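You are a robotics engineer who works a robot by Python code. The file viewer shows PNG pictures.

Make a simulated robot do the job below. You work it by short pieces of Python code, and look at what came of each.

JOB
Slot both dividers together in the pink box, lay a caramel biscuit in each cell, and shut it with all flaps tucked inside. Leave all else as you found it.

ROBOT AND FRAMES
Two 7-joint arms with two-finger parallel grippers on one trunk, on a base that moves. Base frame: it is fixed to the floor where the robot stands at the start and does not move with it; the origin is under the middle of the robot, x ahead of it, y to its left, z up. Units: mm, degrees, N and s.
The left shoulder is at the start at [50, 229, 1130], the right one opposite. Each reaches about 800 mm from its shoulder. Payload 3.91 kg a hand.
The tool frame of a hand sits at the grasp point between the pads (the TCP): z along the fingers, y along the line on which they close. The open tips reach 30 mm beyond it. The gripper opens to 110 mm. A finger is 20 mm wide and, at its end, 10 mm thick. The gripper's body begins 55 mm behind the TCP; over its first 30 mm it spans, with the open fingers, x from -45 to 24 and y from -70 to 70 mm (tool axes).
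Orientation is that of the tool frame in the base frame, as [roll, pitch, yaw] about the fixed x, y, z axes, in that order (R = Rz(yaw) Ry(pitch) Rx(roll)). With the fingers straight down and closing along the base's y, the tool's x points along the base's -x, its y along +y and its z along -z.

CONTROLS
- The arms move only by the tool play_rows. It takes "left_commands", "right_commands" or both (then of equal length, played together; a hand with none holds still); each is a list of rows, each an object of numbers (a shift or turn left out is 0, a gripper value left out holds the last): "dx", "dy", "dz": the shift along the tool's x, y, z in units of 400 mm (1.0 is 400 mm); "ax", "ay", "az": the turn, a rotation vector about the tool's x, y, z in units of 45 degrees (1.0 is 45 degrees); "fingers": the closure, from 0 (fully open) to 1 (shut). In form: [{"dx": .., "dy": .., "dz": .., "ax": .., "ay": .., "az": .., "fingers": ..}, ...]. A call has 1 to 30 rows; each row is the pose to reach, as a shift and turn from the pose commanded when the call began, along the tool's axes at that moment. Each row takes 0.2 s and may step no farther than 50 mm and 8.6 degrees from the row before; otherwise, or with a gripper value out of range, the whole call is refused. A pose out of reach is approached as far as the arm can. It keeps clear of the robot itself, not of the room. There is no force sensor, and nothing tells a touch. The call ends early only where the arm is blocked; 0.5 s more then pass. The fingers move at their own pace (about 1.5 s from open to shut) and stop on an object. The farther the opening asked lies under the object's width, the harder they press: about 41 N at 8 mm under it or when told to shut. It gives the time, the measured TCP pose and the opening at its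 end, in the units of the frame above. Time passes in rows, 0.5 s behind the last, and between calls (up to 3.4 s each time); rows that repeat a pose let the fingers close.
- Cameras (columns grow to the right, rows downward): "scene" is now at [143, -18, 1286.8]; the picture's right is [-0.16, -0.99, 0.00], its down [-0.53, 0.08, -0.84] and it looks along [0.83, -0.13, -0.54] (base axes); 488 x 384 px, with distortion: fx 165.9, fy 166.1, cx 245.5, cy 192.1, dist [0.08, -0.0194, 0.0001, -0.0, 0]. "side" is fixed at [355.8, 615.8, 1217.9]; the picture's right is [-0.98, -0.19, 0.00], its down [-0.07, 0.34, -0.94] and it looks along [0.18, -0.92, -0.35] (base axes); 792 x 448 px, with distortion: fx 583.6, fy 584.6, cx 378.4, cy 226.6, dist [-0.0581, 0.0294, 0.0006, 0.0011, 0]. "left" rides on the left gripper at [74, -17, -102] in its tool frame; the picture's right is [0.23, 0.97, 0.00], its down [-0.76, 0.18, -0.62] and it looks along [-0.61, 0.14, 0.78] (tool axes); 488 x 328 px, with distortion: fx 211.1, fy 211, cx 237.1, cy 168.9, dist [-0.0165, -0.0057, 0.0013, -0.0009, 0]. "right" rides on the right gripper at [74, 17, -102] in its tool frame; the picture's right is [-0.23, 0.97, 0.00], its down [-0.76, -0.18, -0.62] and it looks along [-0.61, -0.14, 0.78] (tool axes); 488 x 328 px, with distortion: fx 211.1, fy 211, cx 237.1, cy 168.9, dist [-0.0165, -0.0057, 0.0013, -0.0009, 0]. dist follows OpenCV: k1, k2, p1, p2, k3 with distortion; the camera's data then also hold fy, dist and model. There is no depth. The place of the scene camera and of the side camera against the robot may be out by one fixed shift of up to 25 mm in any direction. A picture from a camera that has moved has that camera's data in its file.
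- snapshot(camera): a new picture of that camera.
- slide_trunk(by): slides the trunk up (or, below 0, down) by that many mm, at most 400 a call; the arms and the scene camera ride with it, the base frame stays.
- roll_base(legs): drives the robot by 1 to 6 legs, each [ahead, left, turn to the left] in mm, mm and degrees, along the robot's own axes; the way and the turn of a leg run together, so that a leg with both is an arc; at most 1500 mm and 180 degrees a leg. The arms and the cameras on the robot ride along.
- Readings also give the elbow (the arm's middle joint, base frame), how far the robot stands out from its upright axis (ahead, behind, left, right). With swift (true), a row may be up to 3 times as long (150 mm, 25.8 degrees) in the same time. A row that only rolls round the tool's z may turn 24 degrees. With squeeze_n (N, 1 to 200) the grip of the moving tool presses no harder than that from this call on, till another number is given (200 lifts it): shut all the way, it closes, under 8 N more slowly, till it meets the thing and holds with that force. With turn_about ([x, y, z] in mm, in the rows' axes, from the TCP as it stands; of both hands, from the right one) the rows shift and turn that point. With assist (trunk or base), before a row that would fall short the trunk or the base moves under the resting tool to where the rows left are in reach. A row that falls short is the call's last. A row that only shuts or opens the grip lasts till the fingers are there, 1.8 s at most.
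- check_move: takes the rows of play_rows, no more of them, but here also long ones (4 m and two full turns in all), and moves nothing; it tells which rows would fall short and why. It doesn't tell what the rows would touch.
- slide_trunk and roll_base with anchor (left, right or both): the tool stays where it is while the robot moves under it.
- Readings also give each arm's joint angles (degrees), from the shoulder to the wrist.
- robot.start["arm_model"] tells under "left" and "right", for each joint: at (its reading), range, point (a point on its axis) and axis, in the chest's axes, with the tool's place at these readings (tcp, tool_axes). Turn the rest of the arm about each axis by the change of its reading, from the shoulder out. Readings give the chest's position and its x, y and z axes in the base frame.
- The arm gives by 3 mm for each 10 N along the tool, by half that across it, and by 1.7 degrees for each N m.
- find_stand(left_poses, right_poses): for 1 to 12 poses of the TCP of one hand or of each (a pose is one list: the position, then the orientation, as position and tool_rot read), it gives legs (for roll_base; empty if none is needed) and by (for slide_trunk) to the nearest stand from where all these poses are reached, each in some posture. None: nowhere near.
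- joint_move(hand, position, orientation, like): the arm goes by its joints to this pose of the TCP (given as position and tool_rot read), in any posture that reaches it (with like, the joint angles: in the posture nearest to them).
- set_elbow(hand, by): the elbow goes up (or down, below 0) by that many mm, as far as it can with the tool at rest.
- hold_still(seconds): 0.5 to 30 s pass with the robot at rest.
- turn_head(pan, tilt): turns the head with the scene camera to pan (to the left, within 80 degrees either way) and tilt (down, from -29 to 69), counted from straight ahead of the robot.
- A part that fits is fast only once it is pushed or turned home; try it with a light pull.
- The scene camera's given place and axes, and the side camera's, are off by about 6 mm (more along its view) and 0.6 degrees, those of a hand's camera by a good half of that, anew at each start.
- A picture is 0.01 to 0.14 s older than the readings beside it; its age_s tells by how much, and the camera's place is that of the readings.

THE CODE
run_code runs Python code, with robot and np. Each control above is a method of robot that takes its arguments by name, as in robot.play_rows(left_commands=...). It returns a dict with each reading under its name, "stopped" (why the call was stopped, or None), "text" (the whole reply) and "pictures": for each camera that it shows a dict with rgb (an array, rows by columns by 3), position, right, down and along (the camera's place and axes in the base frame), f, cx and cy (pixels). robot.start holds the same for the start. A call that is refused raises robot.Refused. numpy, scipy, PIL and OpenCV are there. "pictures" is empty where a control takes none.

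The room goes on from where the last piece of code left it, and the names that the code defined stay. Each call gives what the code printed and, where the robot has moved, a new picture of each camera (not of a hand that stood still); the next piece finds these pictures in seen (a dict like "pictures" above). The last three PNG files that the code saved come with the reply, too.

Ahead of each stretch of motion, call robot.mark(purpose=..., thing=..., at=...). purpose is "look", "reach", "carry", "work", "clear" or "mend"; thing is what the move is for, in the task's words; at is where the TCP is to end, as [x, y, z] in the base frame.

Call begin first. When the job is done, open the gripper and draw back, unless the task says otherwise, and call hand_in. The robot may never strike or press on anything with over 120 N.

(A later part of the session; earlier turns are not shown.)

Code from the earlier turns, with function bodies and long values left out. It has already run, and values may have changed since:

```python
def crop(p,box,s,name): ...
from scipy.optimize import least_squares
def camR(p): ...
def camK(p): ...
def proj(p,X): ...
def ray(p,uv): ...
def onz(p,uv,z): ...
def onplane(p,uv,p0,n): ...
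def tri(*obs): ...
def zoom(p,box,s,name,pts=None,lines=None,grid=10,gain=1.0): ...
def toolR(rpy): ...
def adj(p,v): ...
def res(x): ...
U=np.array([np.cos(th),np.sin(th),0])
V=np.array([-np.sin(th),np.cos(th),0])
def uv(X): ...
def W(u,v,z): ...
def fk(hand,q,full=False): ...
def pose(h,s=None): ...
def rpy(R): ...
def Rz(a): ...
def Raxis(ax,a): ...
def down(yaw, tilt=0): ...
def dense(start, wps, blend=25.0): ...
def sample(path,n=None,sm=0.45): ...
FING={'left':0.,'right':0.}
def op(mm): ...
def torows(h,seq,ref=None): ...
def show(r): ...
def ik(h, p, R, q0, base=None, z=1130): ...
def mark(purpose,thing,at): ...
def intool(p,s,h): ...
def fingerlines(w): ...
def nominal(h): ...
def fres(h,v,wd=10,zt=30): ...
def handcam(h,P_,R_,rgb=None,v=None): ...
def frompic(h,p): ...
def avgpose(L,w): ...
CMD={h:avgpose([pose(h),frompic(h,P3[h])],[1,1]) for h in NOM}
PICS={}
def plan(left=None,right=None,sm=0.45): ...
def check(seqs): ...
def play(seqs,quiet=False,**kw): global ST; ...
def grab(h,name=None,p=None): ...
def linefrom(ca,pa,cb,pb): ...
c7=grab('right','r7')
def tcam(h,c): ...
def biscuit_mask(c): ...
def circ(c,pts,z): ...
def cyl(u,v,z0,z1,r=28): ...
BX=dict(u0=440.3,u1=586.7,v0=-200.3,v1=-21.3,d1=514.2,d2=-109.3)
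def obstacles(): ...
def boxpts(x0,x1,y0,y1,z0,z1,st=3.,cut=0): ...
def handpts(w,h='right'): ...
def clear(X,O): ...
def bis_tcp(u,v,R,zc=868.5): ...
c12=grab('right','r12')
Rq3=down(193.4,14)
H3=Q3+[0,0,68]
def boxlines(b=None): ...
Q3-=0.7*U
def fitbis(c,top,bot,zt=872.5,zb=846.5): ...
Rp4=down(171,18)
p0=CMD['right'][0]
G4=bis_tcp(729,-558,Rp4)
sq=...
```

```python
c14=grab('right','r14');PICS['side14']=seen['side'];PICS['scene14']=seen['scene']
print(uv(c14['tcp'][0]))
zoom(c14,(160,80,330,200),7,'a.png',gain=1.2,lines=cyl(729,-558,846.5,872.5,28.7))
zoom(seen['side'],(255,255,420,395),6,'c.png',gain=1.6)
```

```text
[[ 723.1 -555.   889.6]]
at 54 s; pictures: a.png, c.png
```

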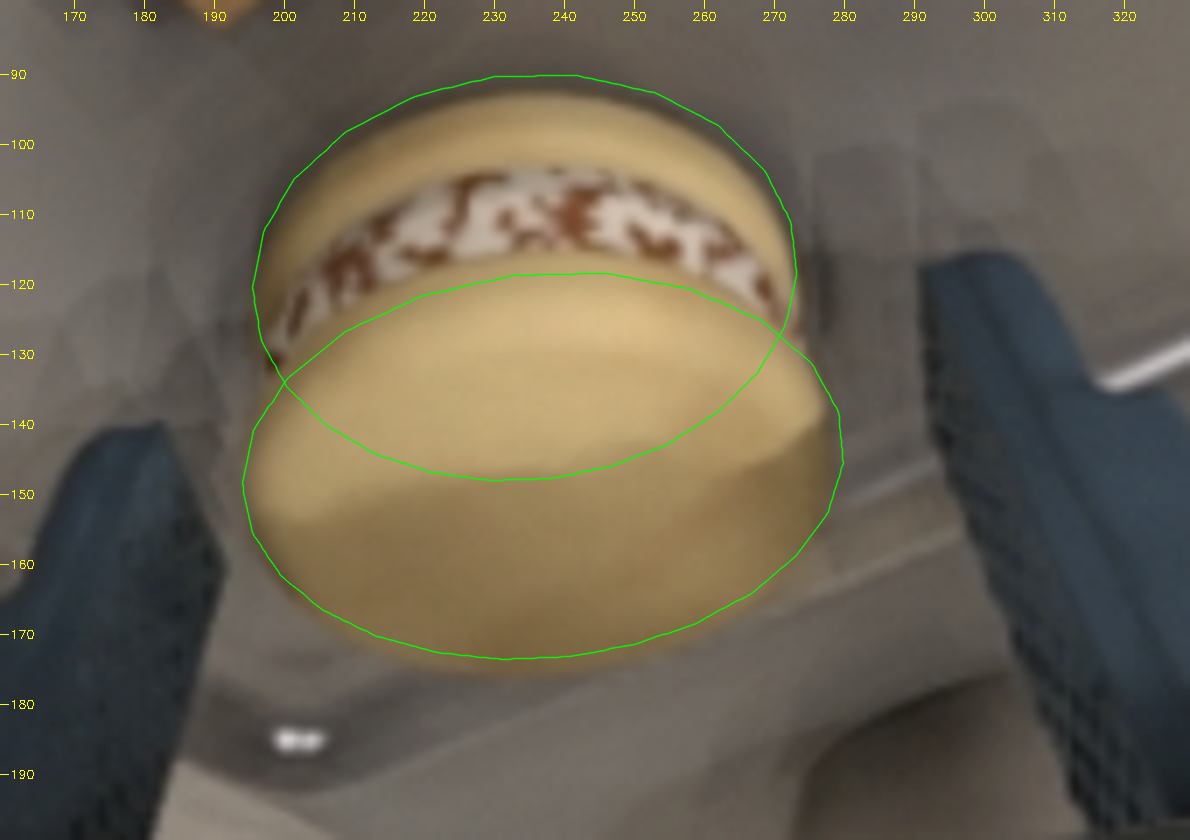

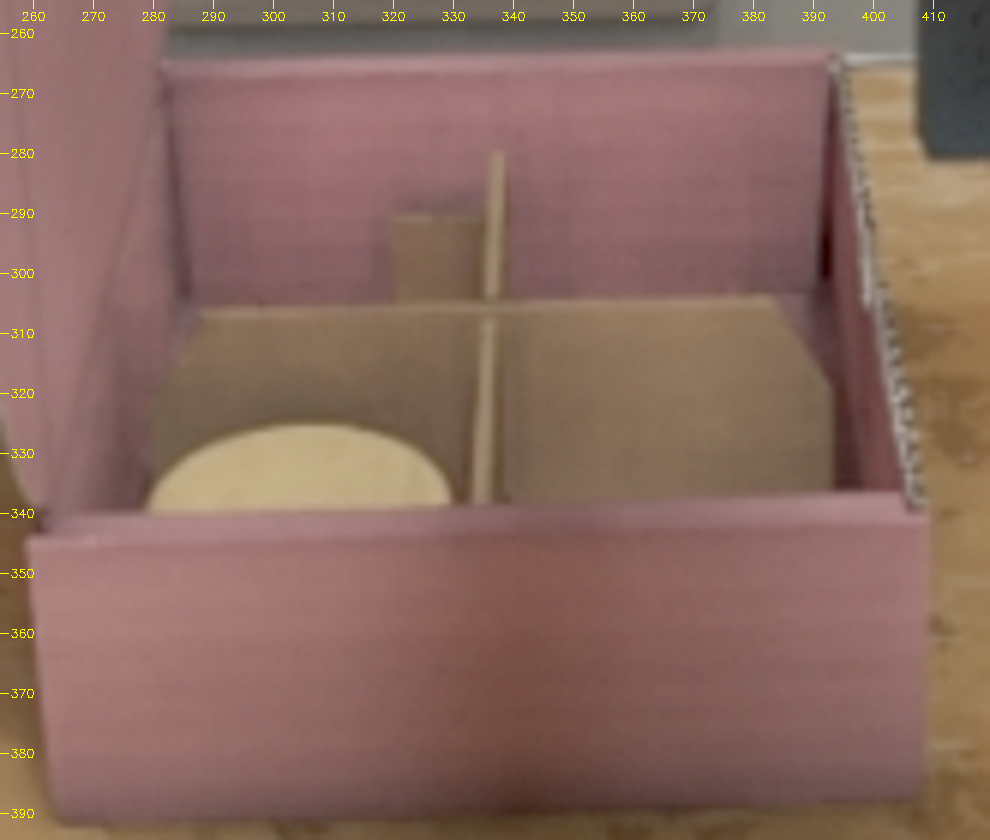

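```python
mark('reach','caramel biscuit',G4)
r=play({'right':[(G4,Rp4,1.0)]},squeeze_n=10)
Rq4=down(193.4,18);Q4=bis_tcp(548.5,-152.5,Rq4);H4=Q4+[0,0,68]
sq=plan(right=[(G4+[0,0,45]-5*U,Rp4,None,90),(W(670,-510,965),down(175,18),None,200),(W(530,-345,968),down(188,18),None,200),(W(532,-200,965),Rq4,None,200),(H4,Rq4,None,120)])
print(check(sq))
if 50<r['right_opening']<62:
    mark('carry','caramel biscuit',H4)
    r=play(sq)
```

```text
t 55.6 stopped None rows 1
  right cmd [ 722.6 -555.3  889.9] err [ 0.3  0.4 -1.2] [0.05, -0.13, 0.03] open 57.4 q [84.4, 39.5, -91.1, 32.8, -93.7, 66.5, -162.4] elbow [ 374.3 -477.7 1098.7] out [681.0, 295.0, 567.0, 542.0]
every row is in reach
t 59.7 stopped None rows 18
  right cmd [ 541.5 -152.5  957.9] err [ 0.2  0.2 -2. ] [-0.1, 0.0, -0.23] open 57.3 q [95.7, 31.0, -94.4, 108.5, -103.5, 83.6, -100.7] elbow [ 399.6 -439.2 1150.5] out [494.0, 295.0, 567.0, 430.0]
at 60 s; pictures: scene, right, side
```

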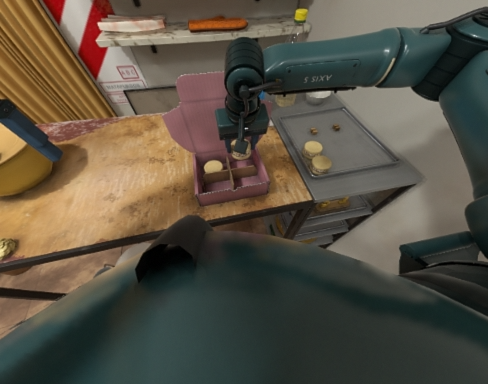

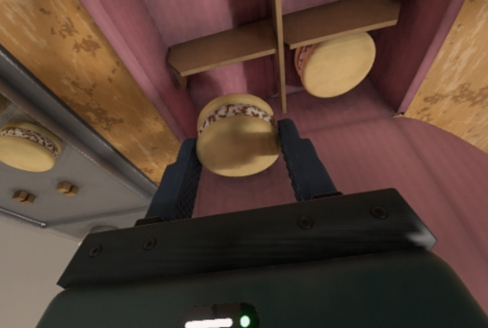

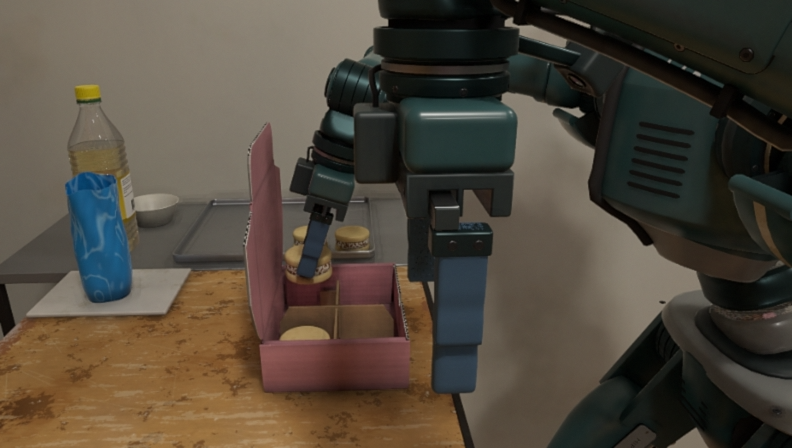

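```python
c15=grab('right','r15');PICS['side15']=seen['side']
print(uv(c15['tcp'][0]))
zoom(c15,(110,0,390,210),4.3,'a.png',gain=1.6,lines=boxlines(),grid=20)
zoom(seen['side'],(255,225,420,385),7,'c.png',gain=1.6)
```

```text
[[ 541.9 -152.3  957.5]]
at 60 s; pictures: a.png, c.png
```

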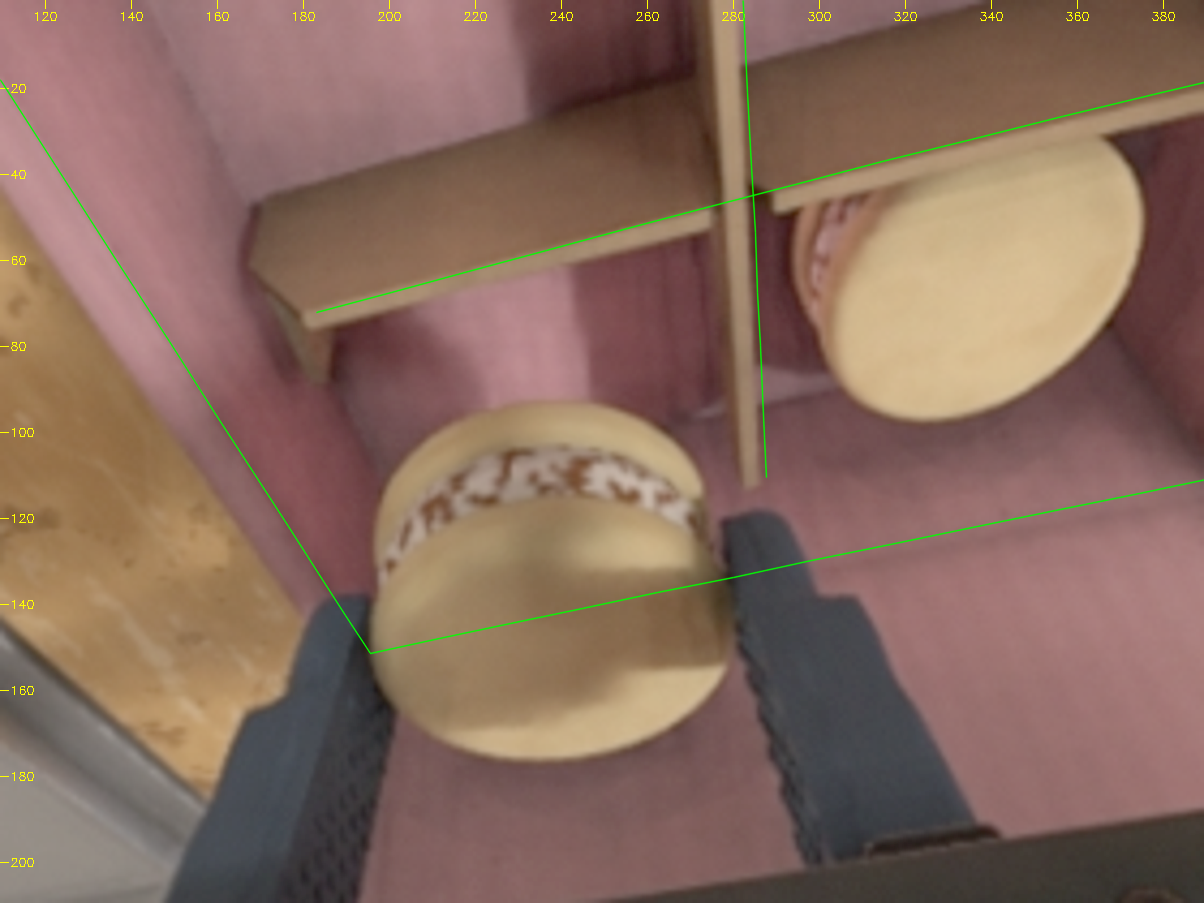

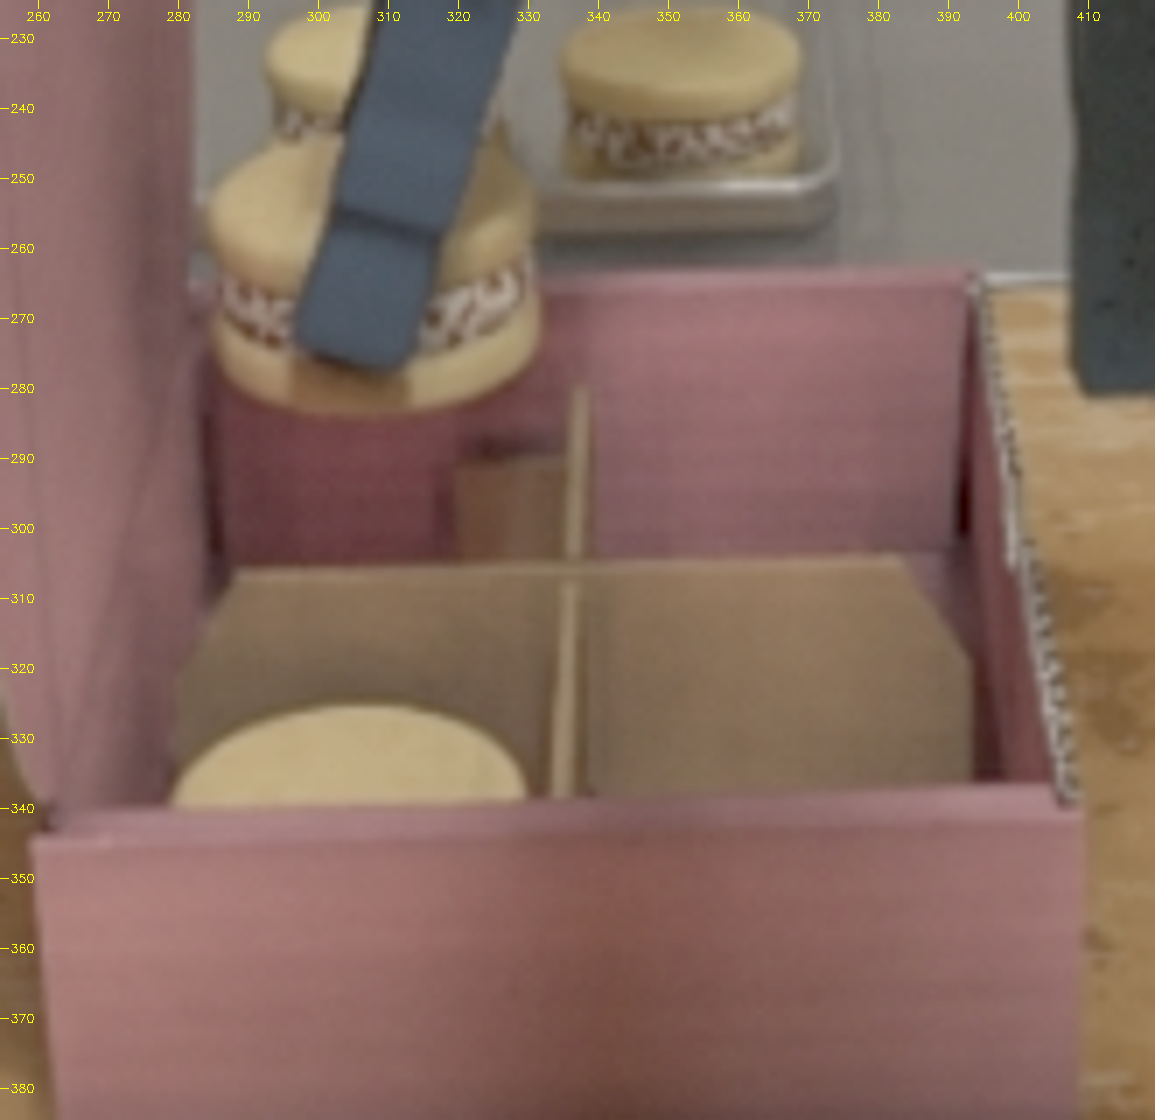

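```python
Q4=H4-2.0*V;Q4[2]=888.0
sq=plan(right=[(Q4+[0,0,45]-1.2*V,Rq4,None,60),(Q4+[0,0,24]-1.2*V,Rq4,None,50),(Q4+[0,0,12],Rq4,None,40),(Q4,Rq4,None,30)])
sq['right']+= [(Q4,Rq4,1.0),(Q4,Rq4,op(61))]
mark('carry','caramel biscuit',Q4)
r=play(sq)
```

```text
t 62.6 stopped None rows 12
  right cmd [ 541.5 -154.5  888. ] err [1.7 1.6 3.2] [0.85, -0.31, 0.08] open 61.2 q [89.0, 31.2, -98.6, 108.0, -111.8, 77.3, -98.9] elbow [ 401.9 -441.4 1117.1] out [494.0, 295.0, 567.0, 433.0]
at 63 s; pictures: scene, right, side
```

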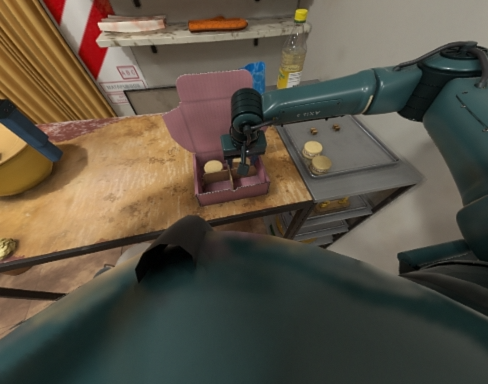

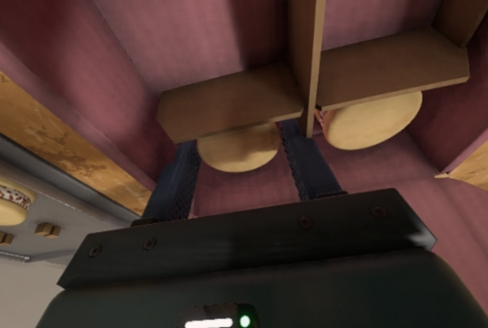

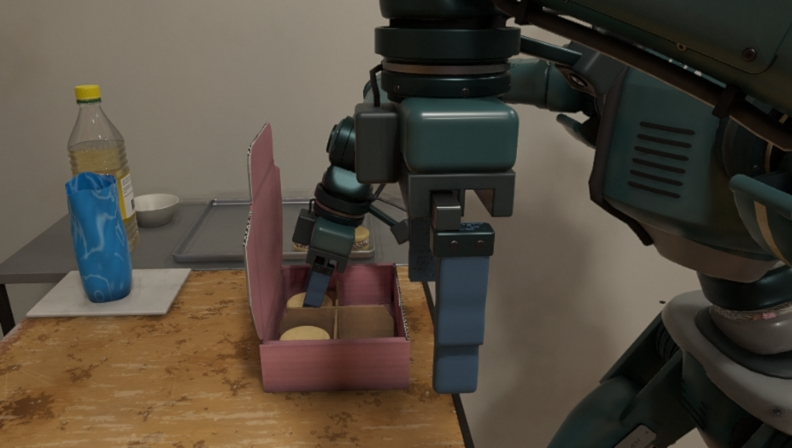

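```python
Rp2=down(158.4);G5=W(565.4,-401.7,893.0)
p0=CMD['right'][0]
sq=plan(right=[(p0+[0,0,28],Rq4,None,60),(p0+[0,0,68]-5*U,Rq4,None,130),(W(525,-300,962),down(176,8),op(76),200),(G5+[0,0,55]-10*U,Rp2,None,200),(G5+[0,0,25],Rp2,None,130),(G5,Rp2,None,70)])
print(len(sq['right']),check(sq))
mark('reach','caramel biscuit',G5)
r=play(sq)
```

```text
16 every row is in reach
t 66.3 stopped None rows 16
  right cmd [ 565.4 -401.7  893. ] err [ 1.1 -0.2 -2. ] [0.1, -0.2, -0.1] open 76.5 q [86.2, 57.8, -93.5, 90.7, -92.0, 83.2, -111.3] elbow [ 303.2 -550.  1119.7] out [544.0, 295.0, 568.0, 543.0]
at 66 s; pictures: scene, right, side
```

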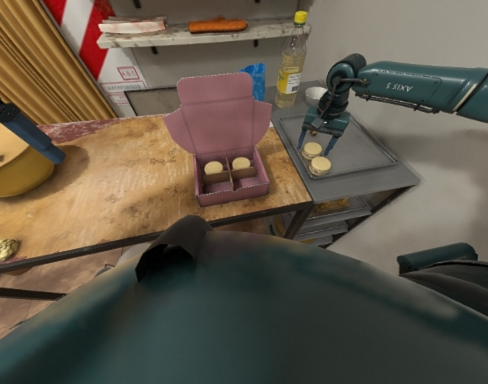

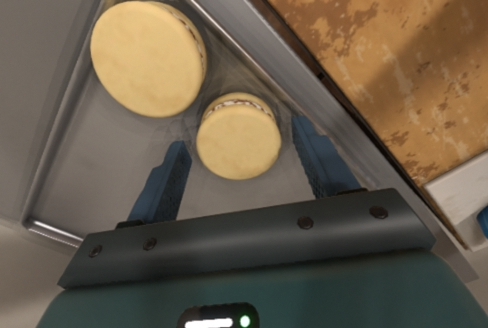

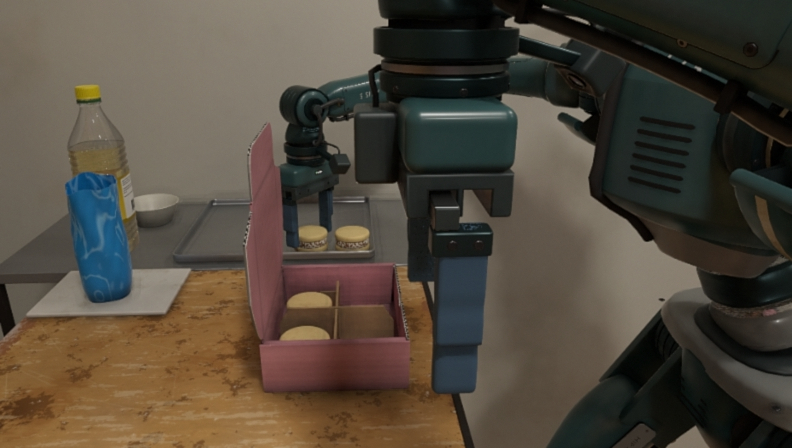

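```python
c16=grab('right','r16');PICS['side16']=seen['side'];PICS['scene16']=seen['scene']
print(uv(c16['tcp'][0]))
zoom(c16,(160,70,330,200),7,'a.png',gain=1.2,lines=cyl(565.4,-401.7,846.5,872.5,28.7))
zoom(seen['side'],(255,175,420,395),5,'c.png',gain=1.6)
```

```text
[[ 566.  -401.5  892.4]]
at 66 s; pictures: a.png, c.png
```

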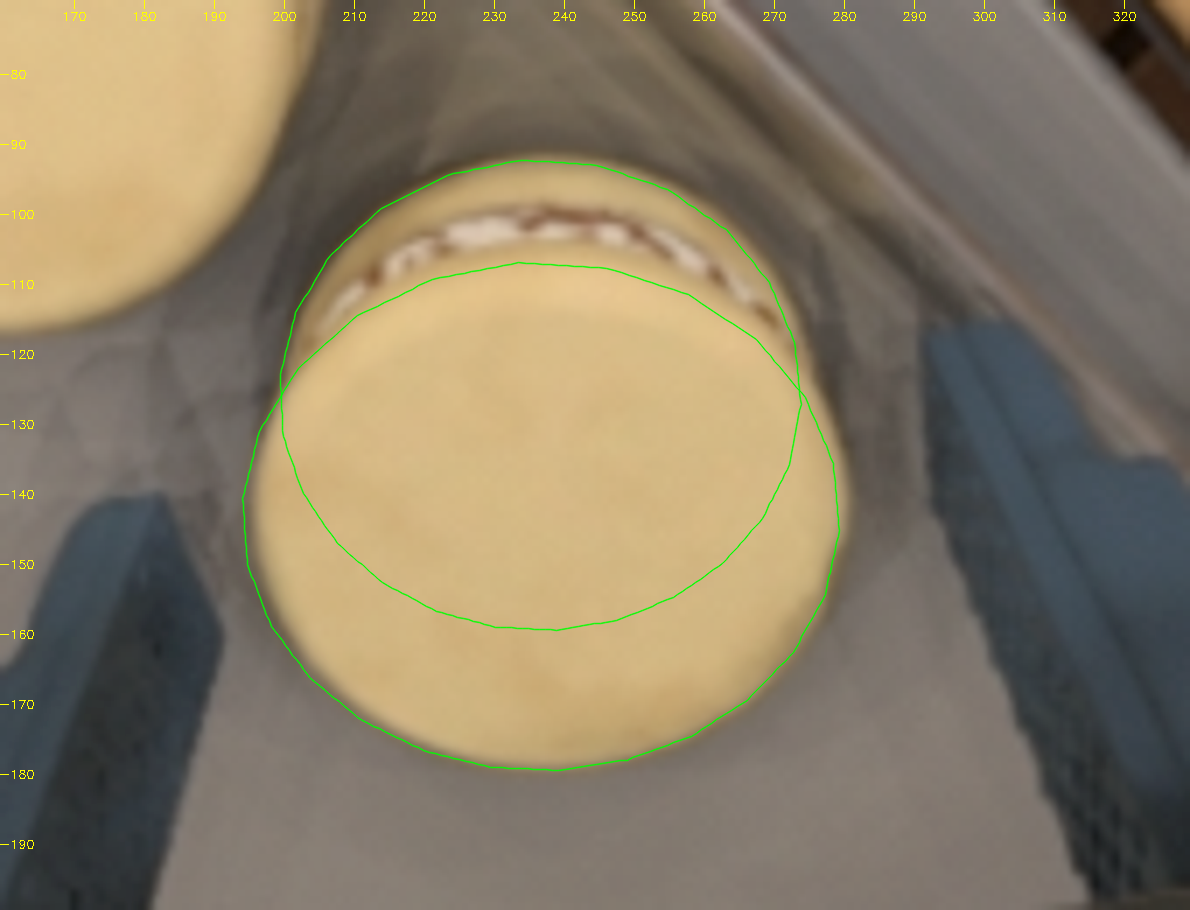

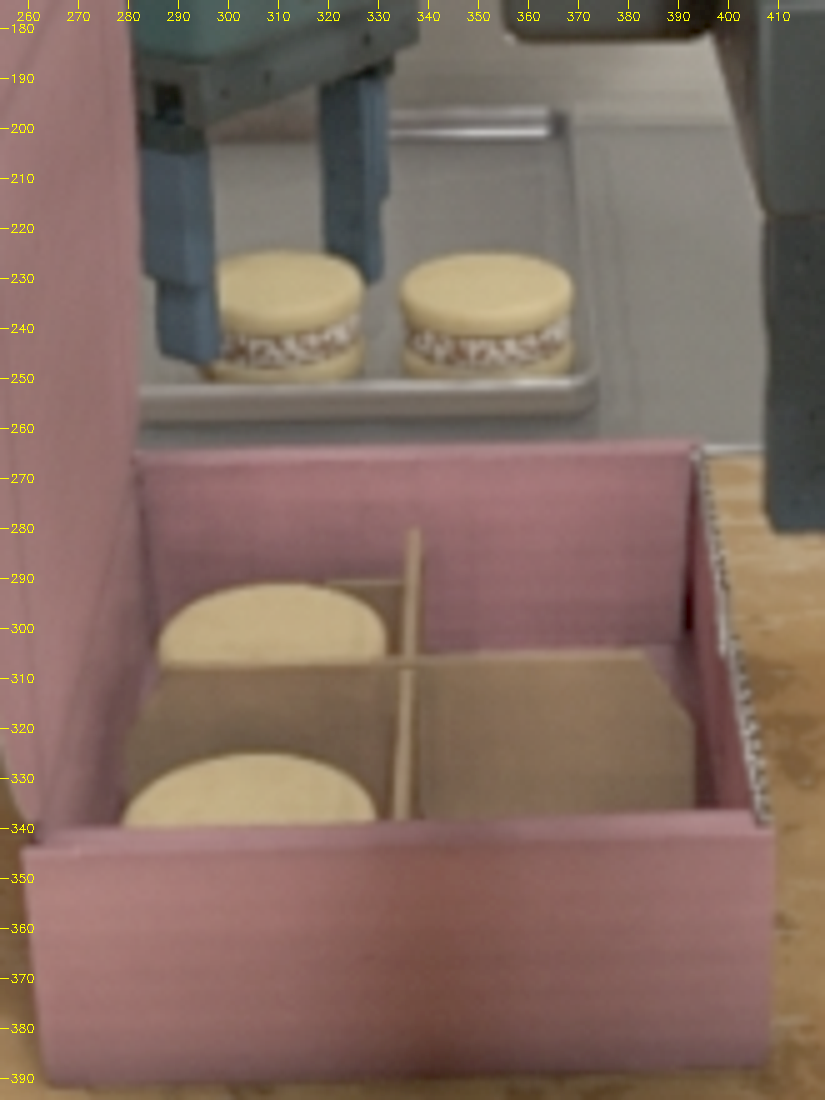

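```python
print('b1',fitbis(c16,[(91,50),(100,14),(130,1),(170,14),(203,62),(196,97),(161,116.5),(120,101),(98,76)],None))
mark('reach','caramel biscuit',G5)
r=play({'right':[(G5,Rp2,1.0)]},squeeze_n=10)
Q5=W(479,-154,893);H5=Q5+[0,0,68]
sq=plan(right=[(G5+[0,0,50],Rp2,None,100),(W(520,-340,965),Rp2,None,200),(W(485,-210,965),Rp2,None,200),(H5,Rp2,None,120)])
print(check(sq))
if 50<r['right_opening']<62:
    mark('carry','caramel biscuit',H5)
    r=play(sq)
```

```text
b1 (array([ 496.6, -394.2,   28.5]), np.float64(0.8))
t 68.0 stopped None rows 1
  right cmd [ 565.4 -401.7  893. ] err [ 1.1 -0.2 -2.2] [0.1, -0.2, -0.1] open 56.4 q [86.2, 57.8, -93.5, 90.7, -92.0, 83.2, -111.3] elbow [ 303.2 -550.  1119.7] out [544.0, 295.0, 568.0, 543.0]
every row is in reach
t 70.9 stopped None rows 13
  right cmd [ 479. -154.  961.] err [ 0.7  2.  -0.5] [0.02, -0.14, -0.1] open 56.5 q [94.8, 31.5, -91.6, 109.4, -85.8, 89.5, -66.5] elbow [ 397.1 -439.1 1154.2] out [459.0, 295.0, 568.0, 430.0]
at 71 s; pictures: scene, right, side
```

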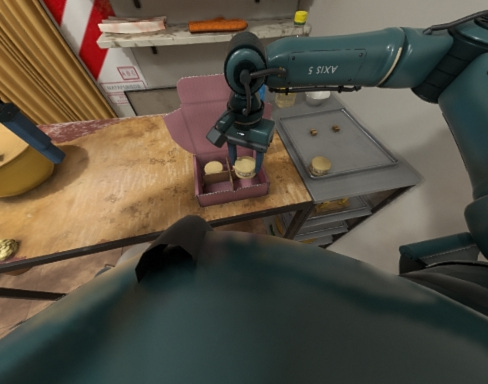

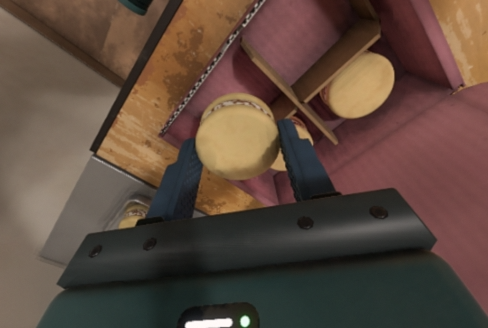

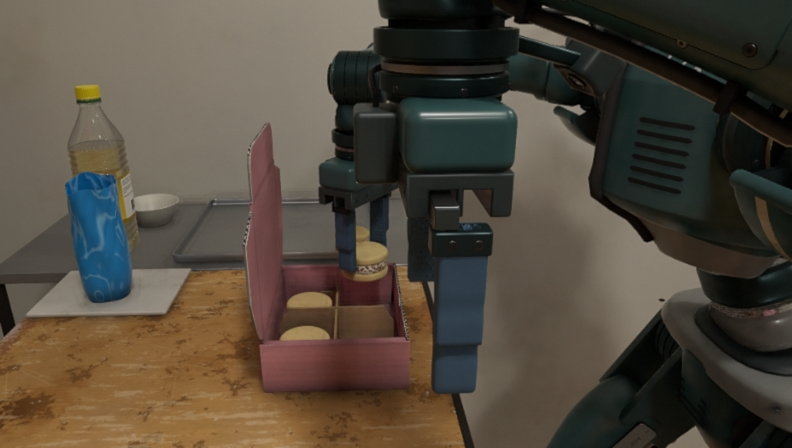

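```python
c17=grab('right','r17');PICS['side17']=seen['side']
print(uv(c17['tcp'][0]))
BX['d2']=-110.3
zoom(c17,(110,0,410,220),4,'a.png',gain=1.6,lines=boxlines(),grid=20)
zoom(seen['side'],(255,225,420,385),7,'c.png',gain=1.6)
```

```text
[[ 479.4 -153.   961.2]]
at 71 s; pictures: a.png, c.png
```

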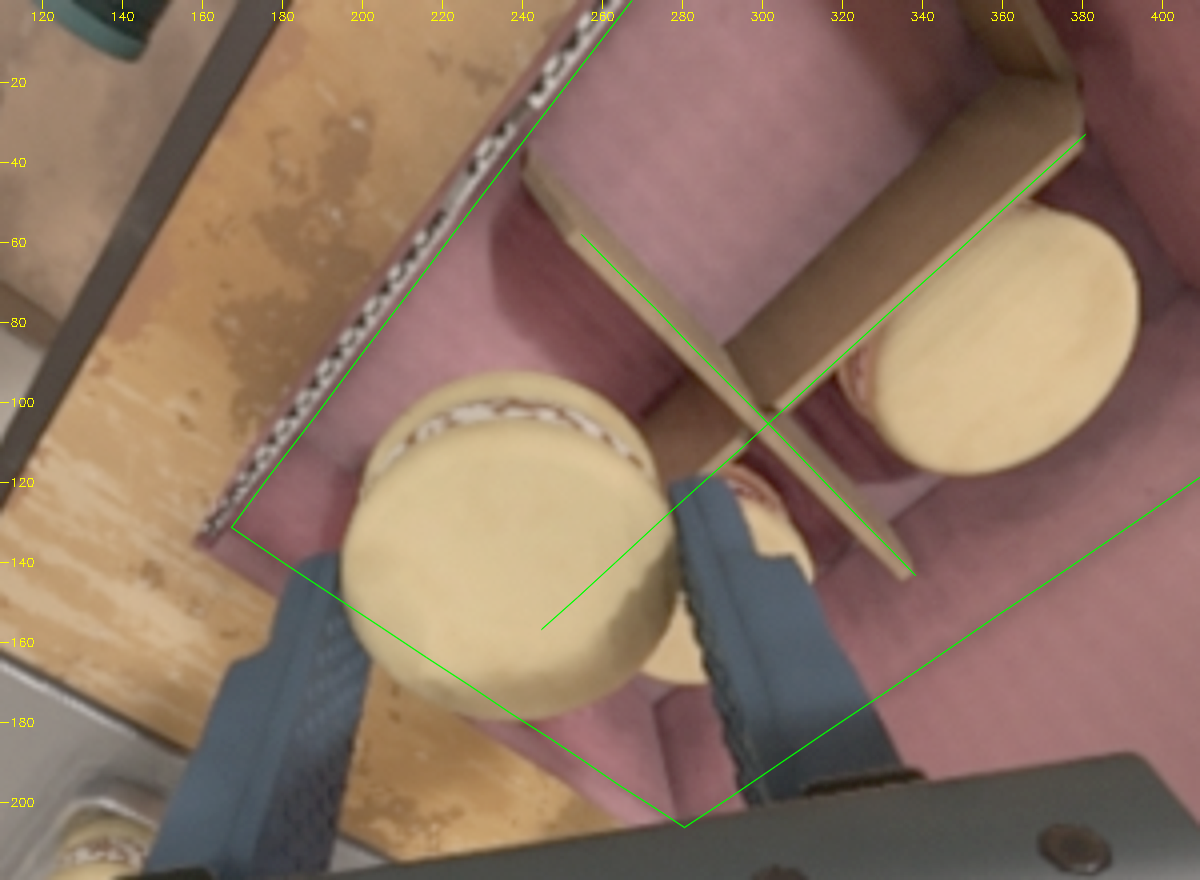

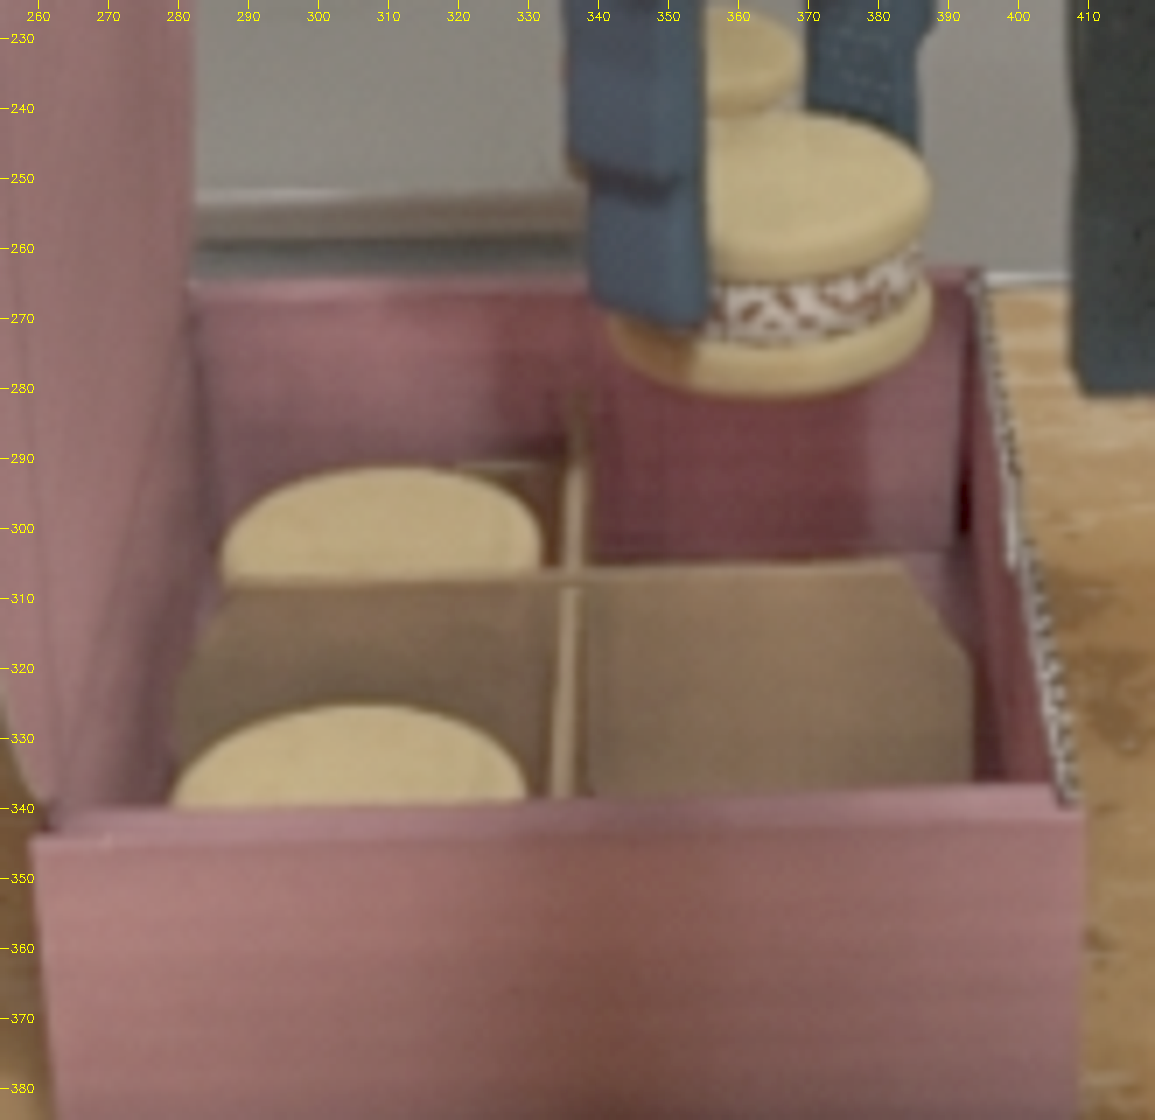

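```python
Q5=H5-1.5*U-1.4*V;Q5[2]=892.5
sq=plan(right=[(Q5+[0,0,45],Rp2,None,60),(Q5+[0,0,10],Rp2,None,50),(Q5,Rp2,None,30)])
sq['right']+= [(Q5,Rp2,1.0),(Q5,Rp2,op(60.5))]
mark('carry','caramel biscuit',Q5)
r=play(sq)
```

```text
t 73.6 stopped None rows 12
  right cmd [ 477.5 -155.4  892.5] err [-0.   1.1 -0.5] [0.08, -0.06, -0.1] open 60.3 q [87.8, 31.9, -96.3, 109.6, -94.2, 83.5, -66.3] elbow [ 395.1 -444.5 1114.9] out [457.0, 295.0, 567.0, 435.0]
at 74 s; pictures: scene, right, side
```

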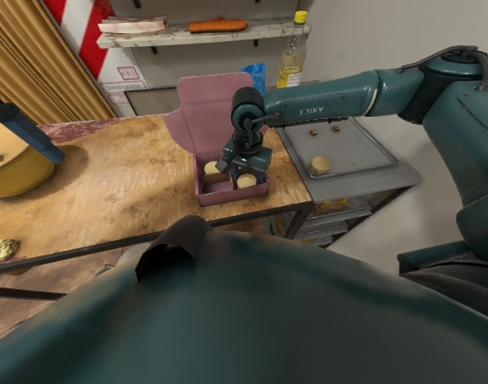

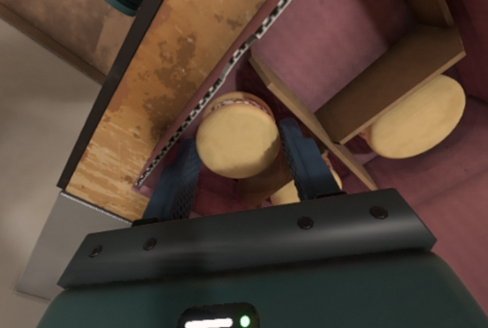

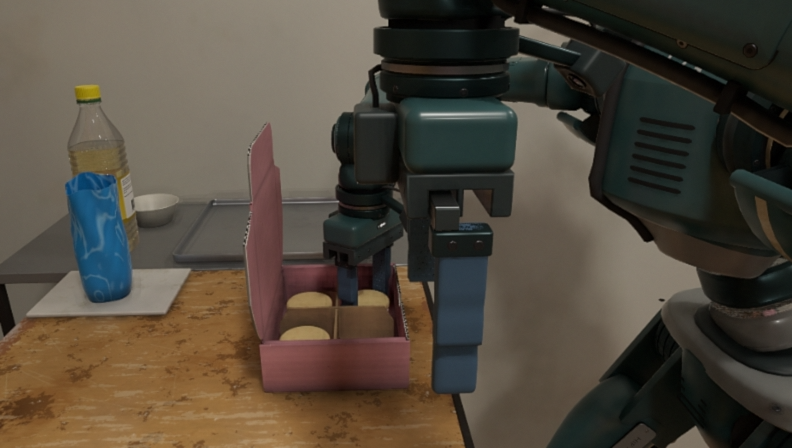

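```python
c18=grab('right','r18')
Rp1=down(190);G6=W(496,-395,893.0)
p0=CMD['right'][0]
sq=plan(right=[(p0+[0,0,28],Rp2,None,60),(p0+[0,0,62],Rp2,None,130),(W(490,-300,958),down(178),op(76),200),(G6+[0,0,50],Rp1,None,200),(G6+[0,0,25],Rp1,None,130),(G6,Rp1,None,70)])
print(len(sq['right']),check(sq))
mark('reach','caramel biscuit',G6)
r=play(sq)
```

```text
15 every row is in reach
t 77.1 stopped None rows 15
  right cmd [ 496. -395.  893.] err [-0.4  1.9  0.8] [0.1, -0.01, -0.1] open 75.3 q [88.1, 67.5, -95.9, 108.6, -93.1, 83.0, -134.6] elbow [ 261.  -576.1 1122.1] out [471.0, 295.0, 567.0, 572.0]
at 77 s; pictures: scene, right, side
```

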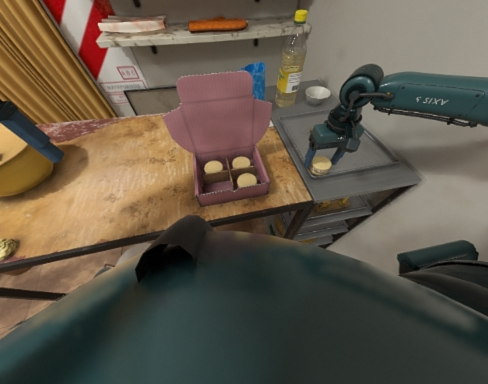

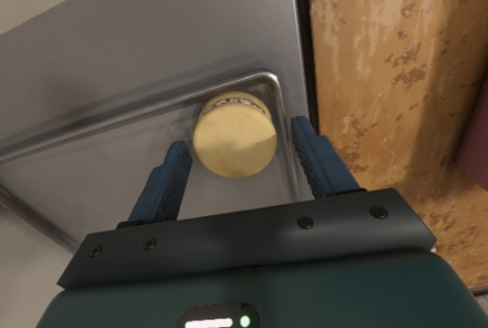

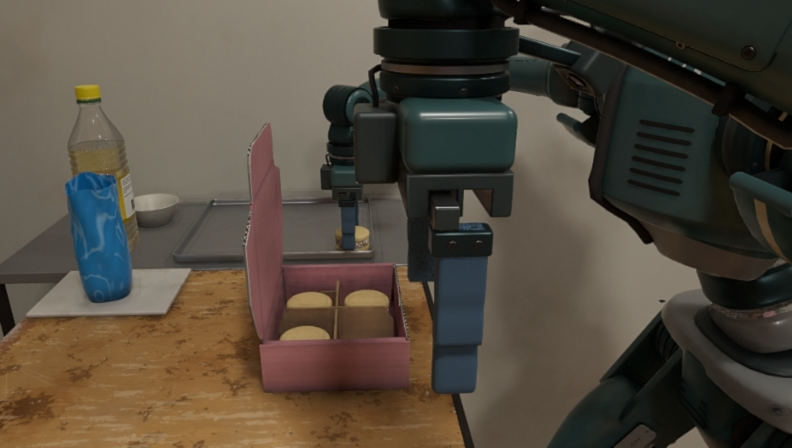

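```python
c19=grab('right','r19');PICS['side19']=seen['side'];PICS['scene19']=seen['scene']
print(uv(c19['tcp'][0]))
zoom(c19,(160,70,330,200),6,'a.png',gain=1.2,lines=cyl(496,-395,846.5,872.5,28.7))
```

```text
[[ 496.1 -394.   893.1]]
at 77 s; pictures: a.png
```

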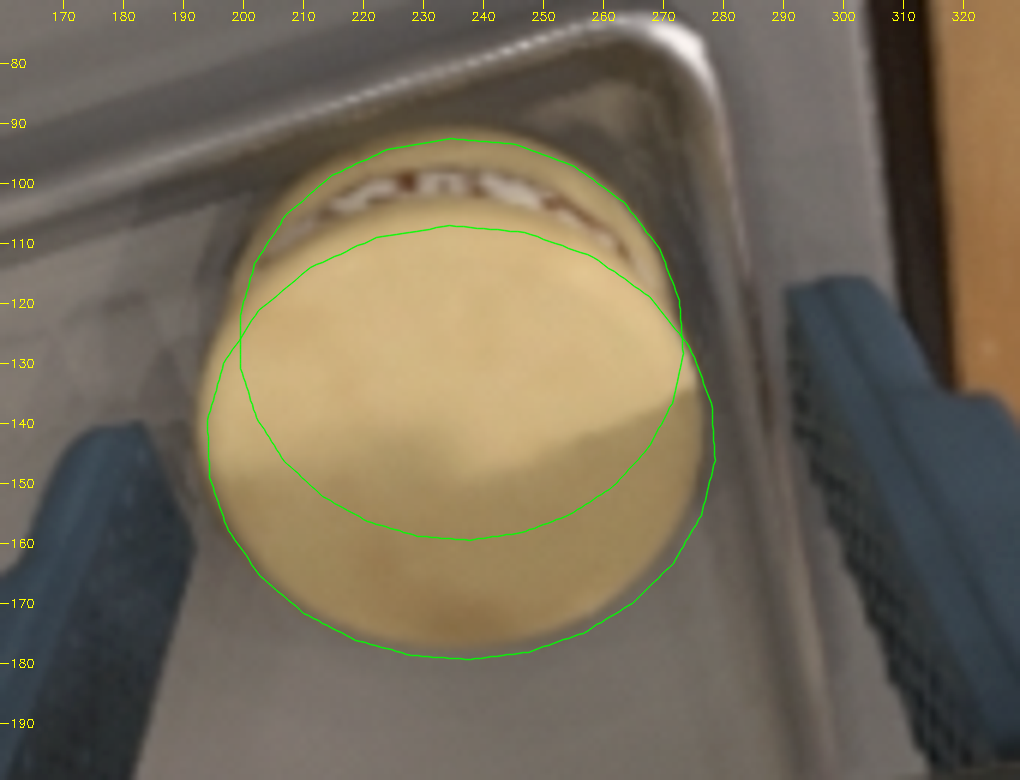

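```python
G6b=G6-1.5*U-1.8*V
mark('reach','caramel biscuit',G6b)
r=play({'right':[(G6b,Rp1,FING['right']),(G6b,Rp1,1.0)]},squeeze_n=10)
Rq1=down(228.4);Q6=W(477.5,-68.5,893);H6=Q6+[0,0,68]
sq=plan(right=[(G6b+[0,0,50],Rp1,None,100),(W(488,-330,965),down(198),None,200),(W(479,-120,965),Rq1,None,200),(H6,Rq1,None,120)])
print(check(sq))
if 50<r['right_opening']<62:
    mark('carry','caramel biscuit',H6)
    r=play(sq)
```

```text
t 78.8 stopped None rows 2
  right cmd [ 494.5 -396.8  893. ] err [ 0.5  1.  -0.5] [0.1, -0.01, -0.1] open 57.0 q [88.0, 68.1, -95.8, 108.9, -93.1, 82.9, -134.9] elbow [ 258.9 -576.7 1121.4] out [469.0, 295.0, 567.0, 573.0]
every row is in reach
t 81.9 stopped None rows 14
  right cmd [477.5 -68.5 961. ] err [ 0.5  1.8 -1.7] [-0.11, -0.2, -0.4] open 57.0 q [93.7, 16.0, -90.9, 99.9, -86.7, 89.6, -130.3] elbow [ 425.6 -363.4 1150.5] out [457.0, 295.0, 568.0, 344.0]
at 82 s; pictures: scene, right, side
```

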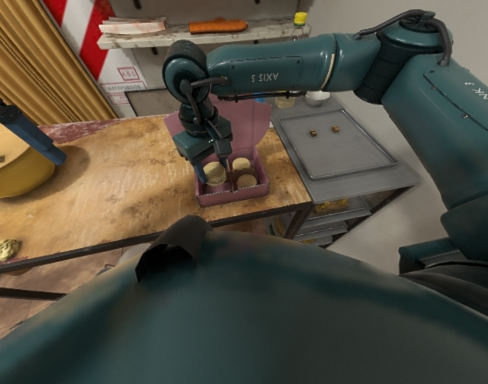

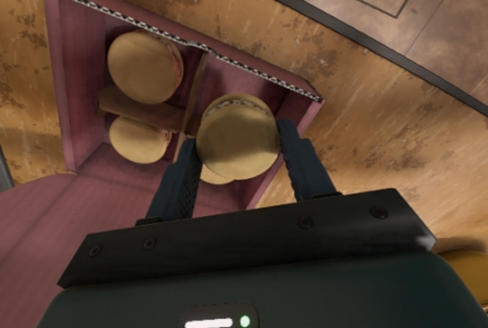

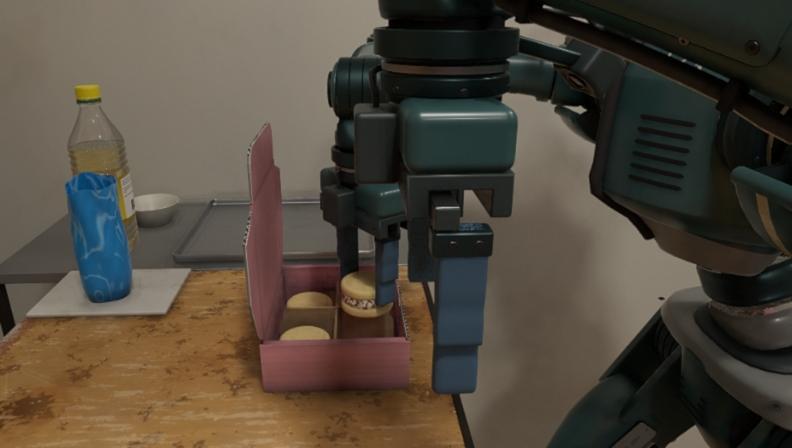

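```python
c20=grab('right','r20');PICS['side20']=seen['side']
print(uv(c20['tcp'][0]))
BX['d2']=-111.3
zoom(c20,(80,0,380,220),4,'a.png',gain=1.6,lines=boxlines(),grid=20)
zoom(seen['side'],(255,225,420,385),7,'c.png',gain=1.6)
```

```text
[[477.7 -67.6 960.6]]
at 82 s; pictures: a.png, c.png
```

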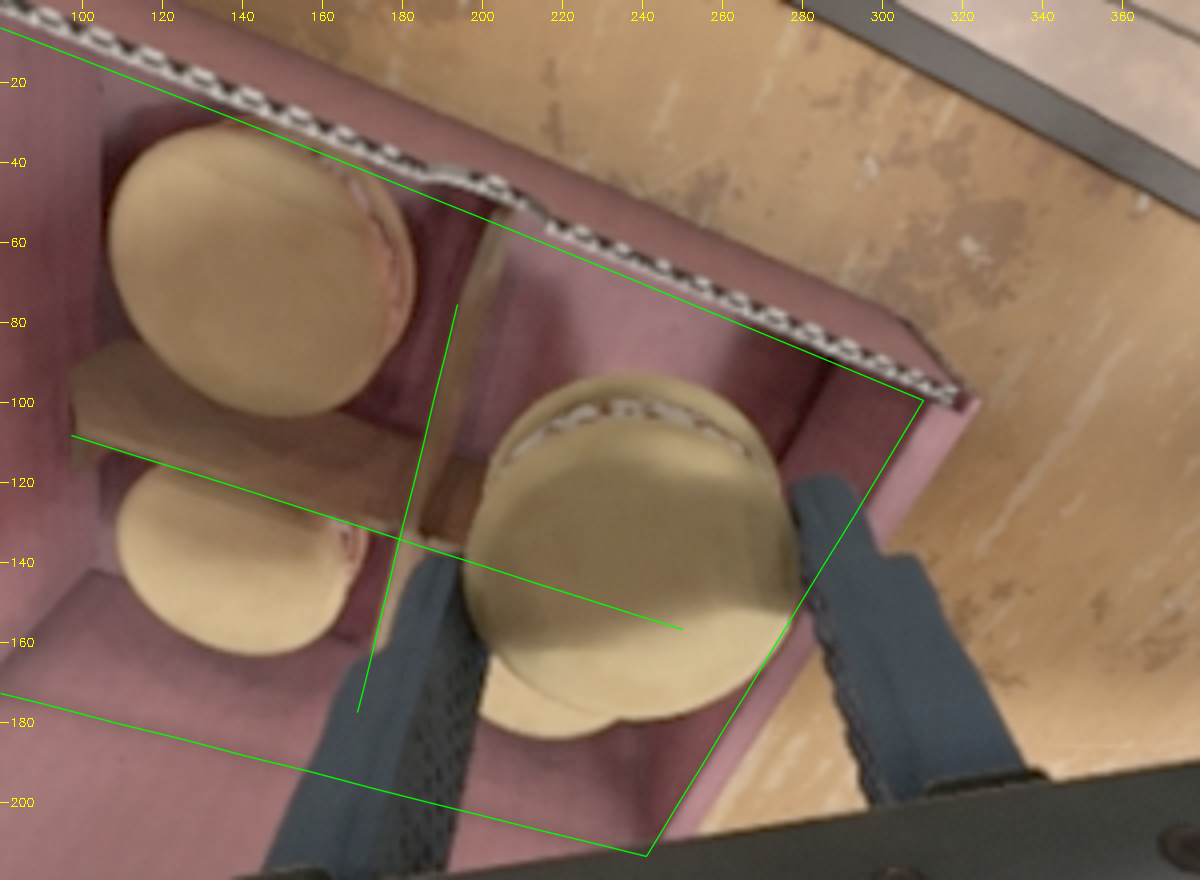

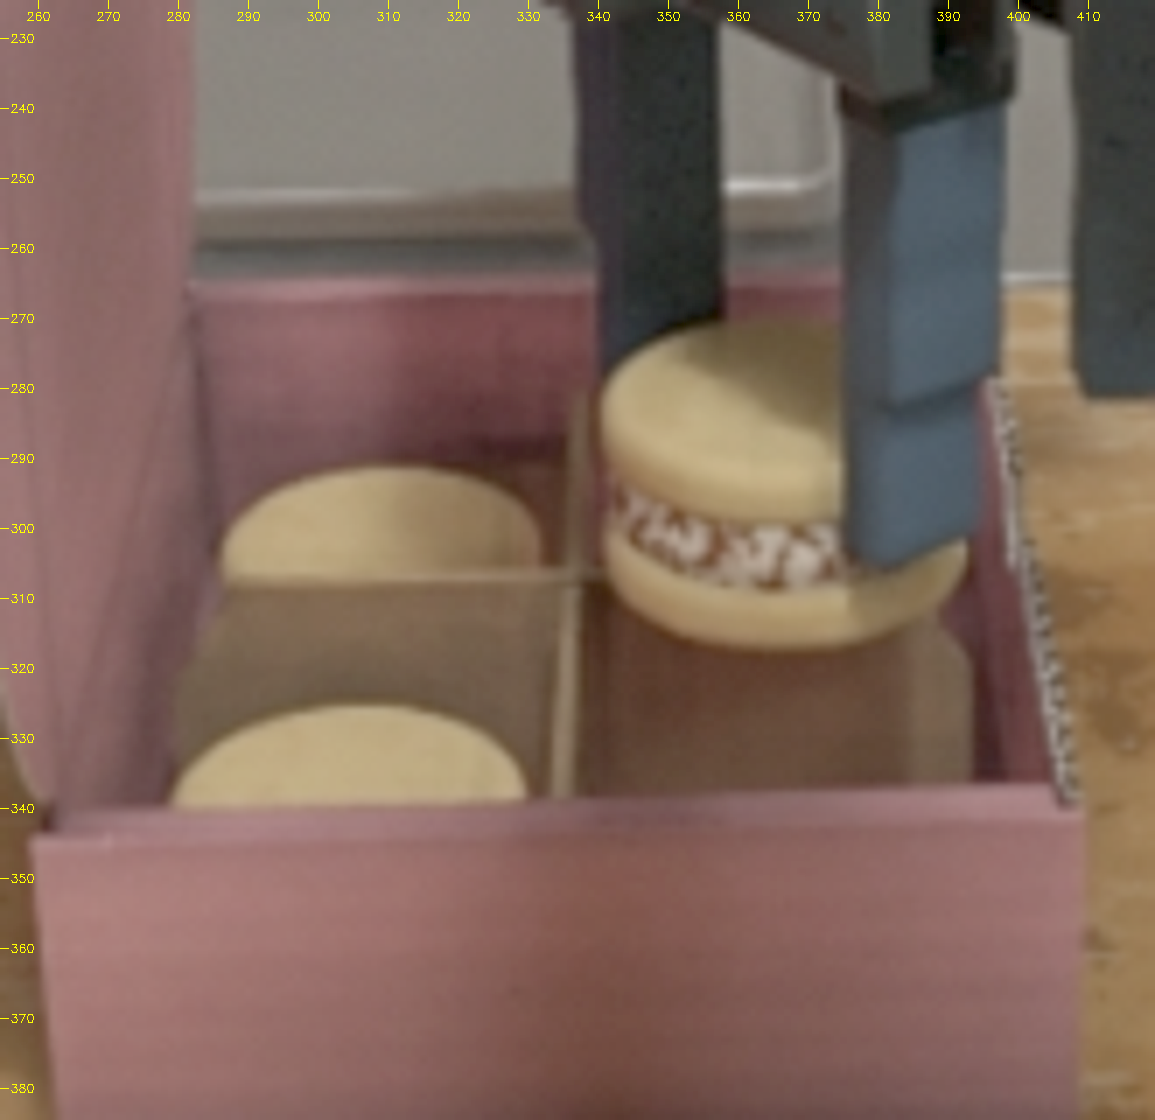

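```python
Q6=H6+1.0*V;Q6[2]=892.3
sq=plan(right=[(Q6+[0,0,45],Rq1,None,60),(Q6+[0,0,10],Rq1,None,50),(Q6,Rq1,None,30)])
sq['right']+= [(Q6,Rq1,1.0),(Q6,Rq1,op(61))]
mark('carry','caramel biscuit',Q6)
r=play(sq)
```

```text
t 84.4 stopped None rows 12
  right cmd [477.5 -67.5 892.3] err [ 1.2  0.4 -1. ] [-0.16, -0.11, 0.1] open 61.0 q [87.3, 15.7, -96.0, 99.0, -93.8, 83.8, -130.9] elbow [ 428.9 -361.2 1114.7] out [458.0, 295.0, 568.0, 346.0]
at 84 s; pictures: scene, right, side
```

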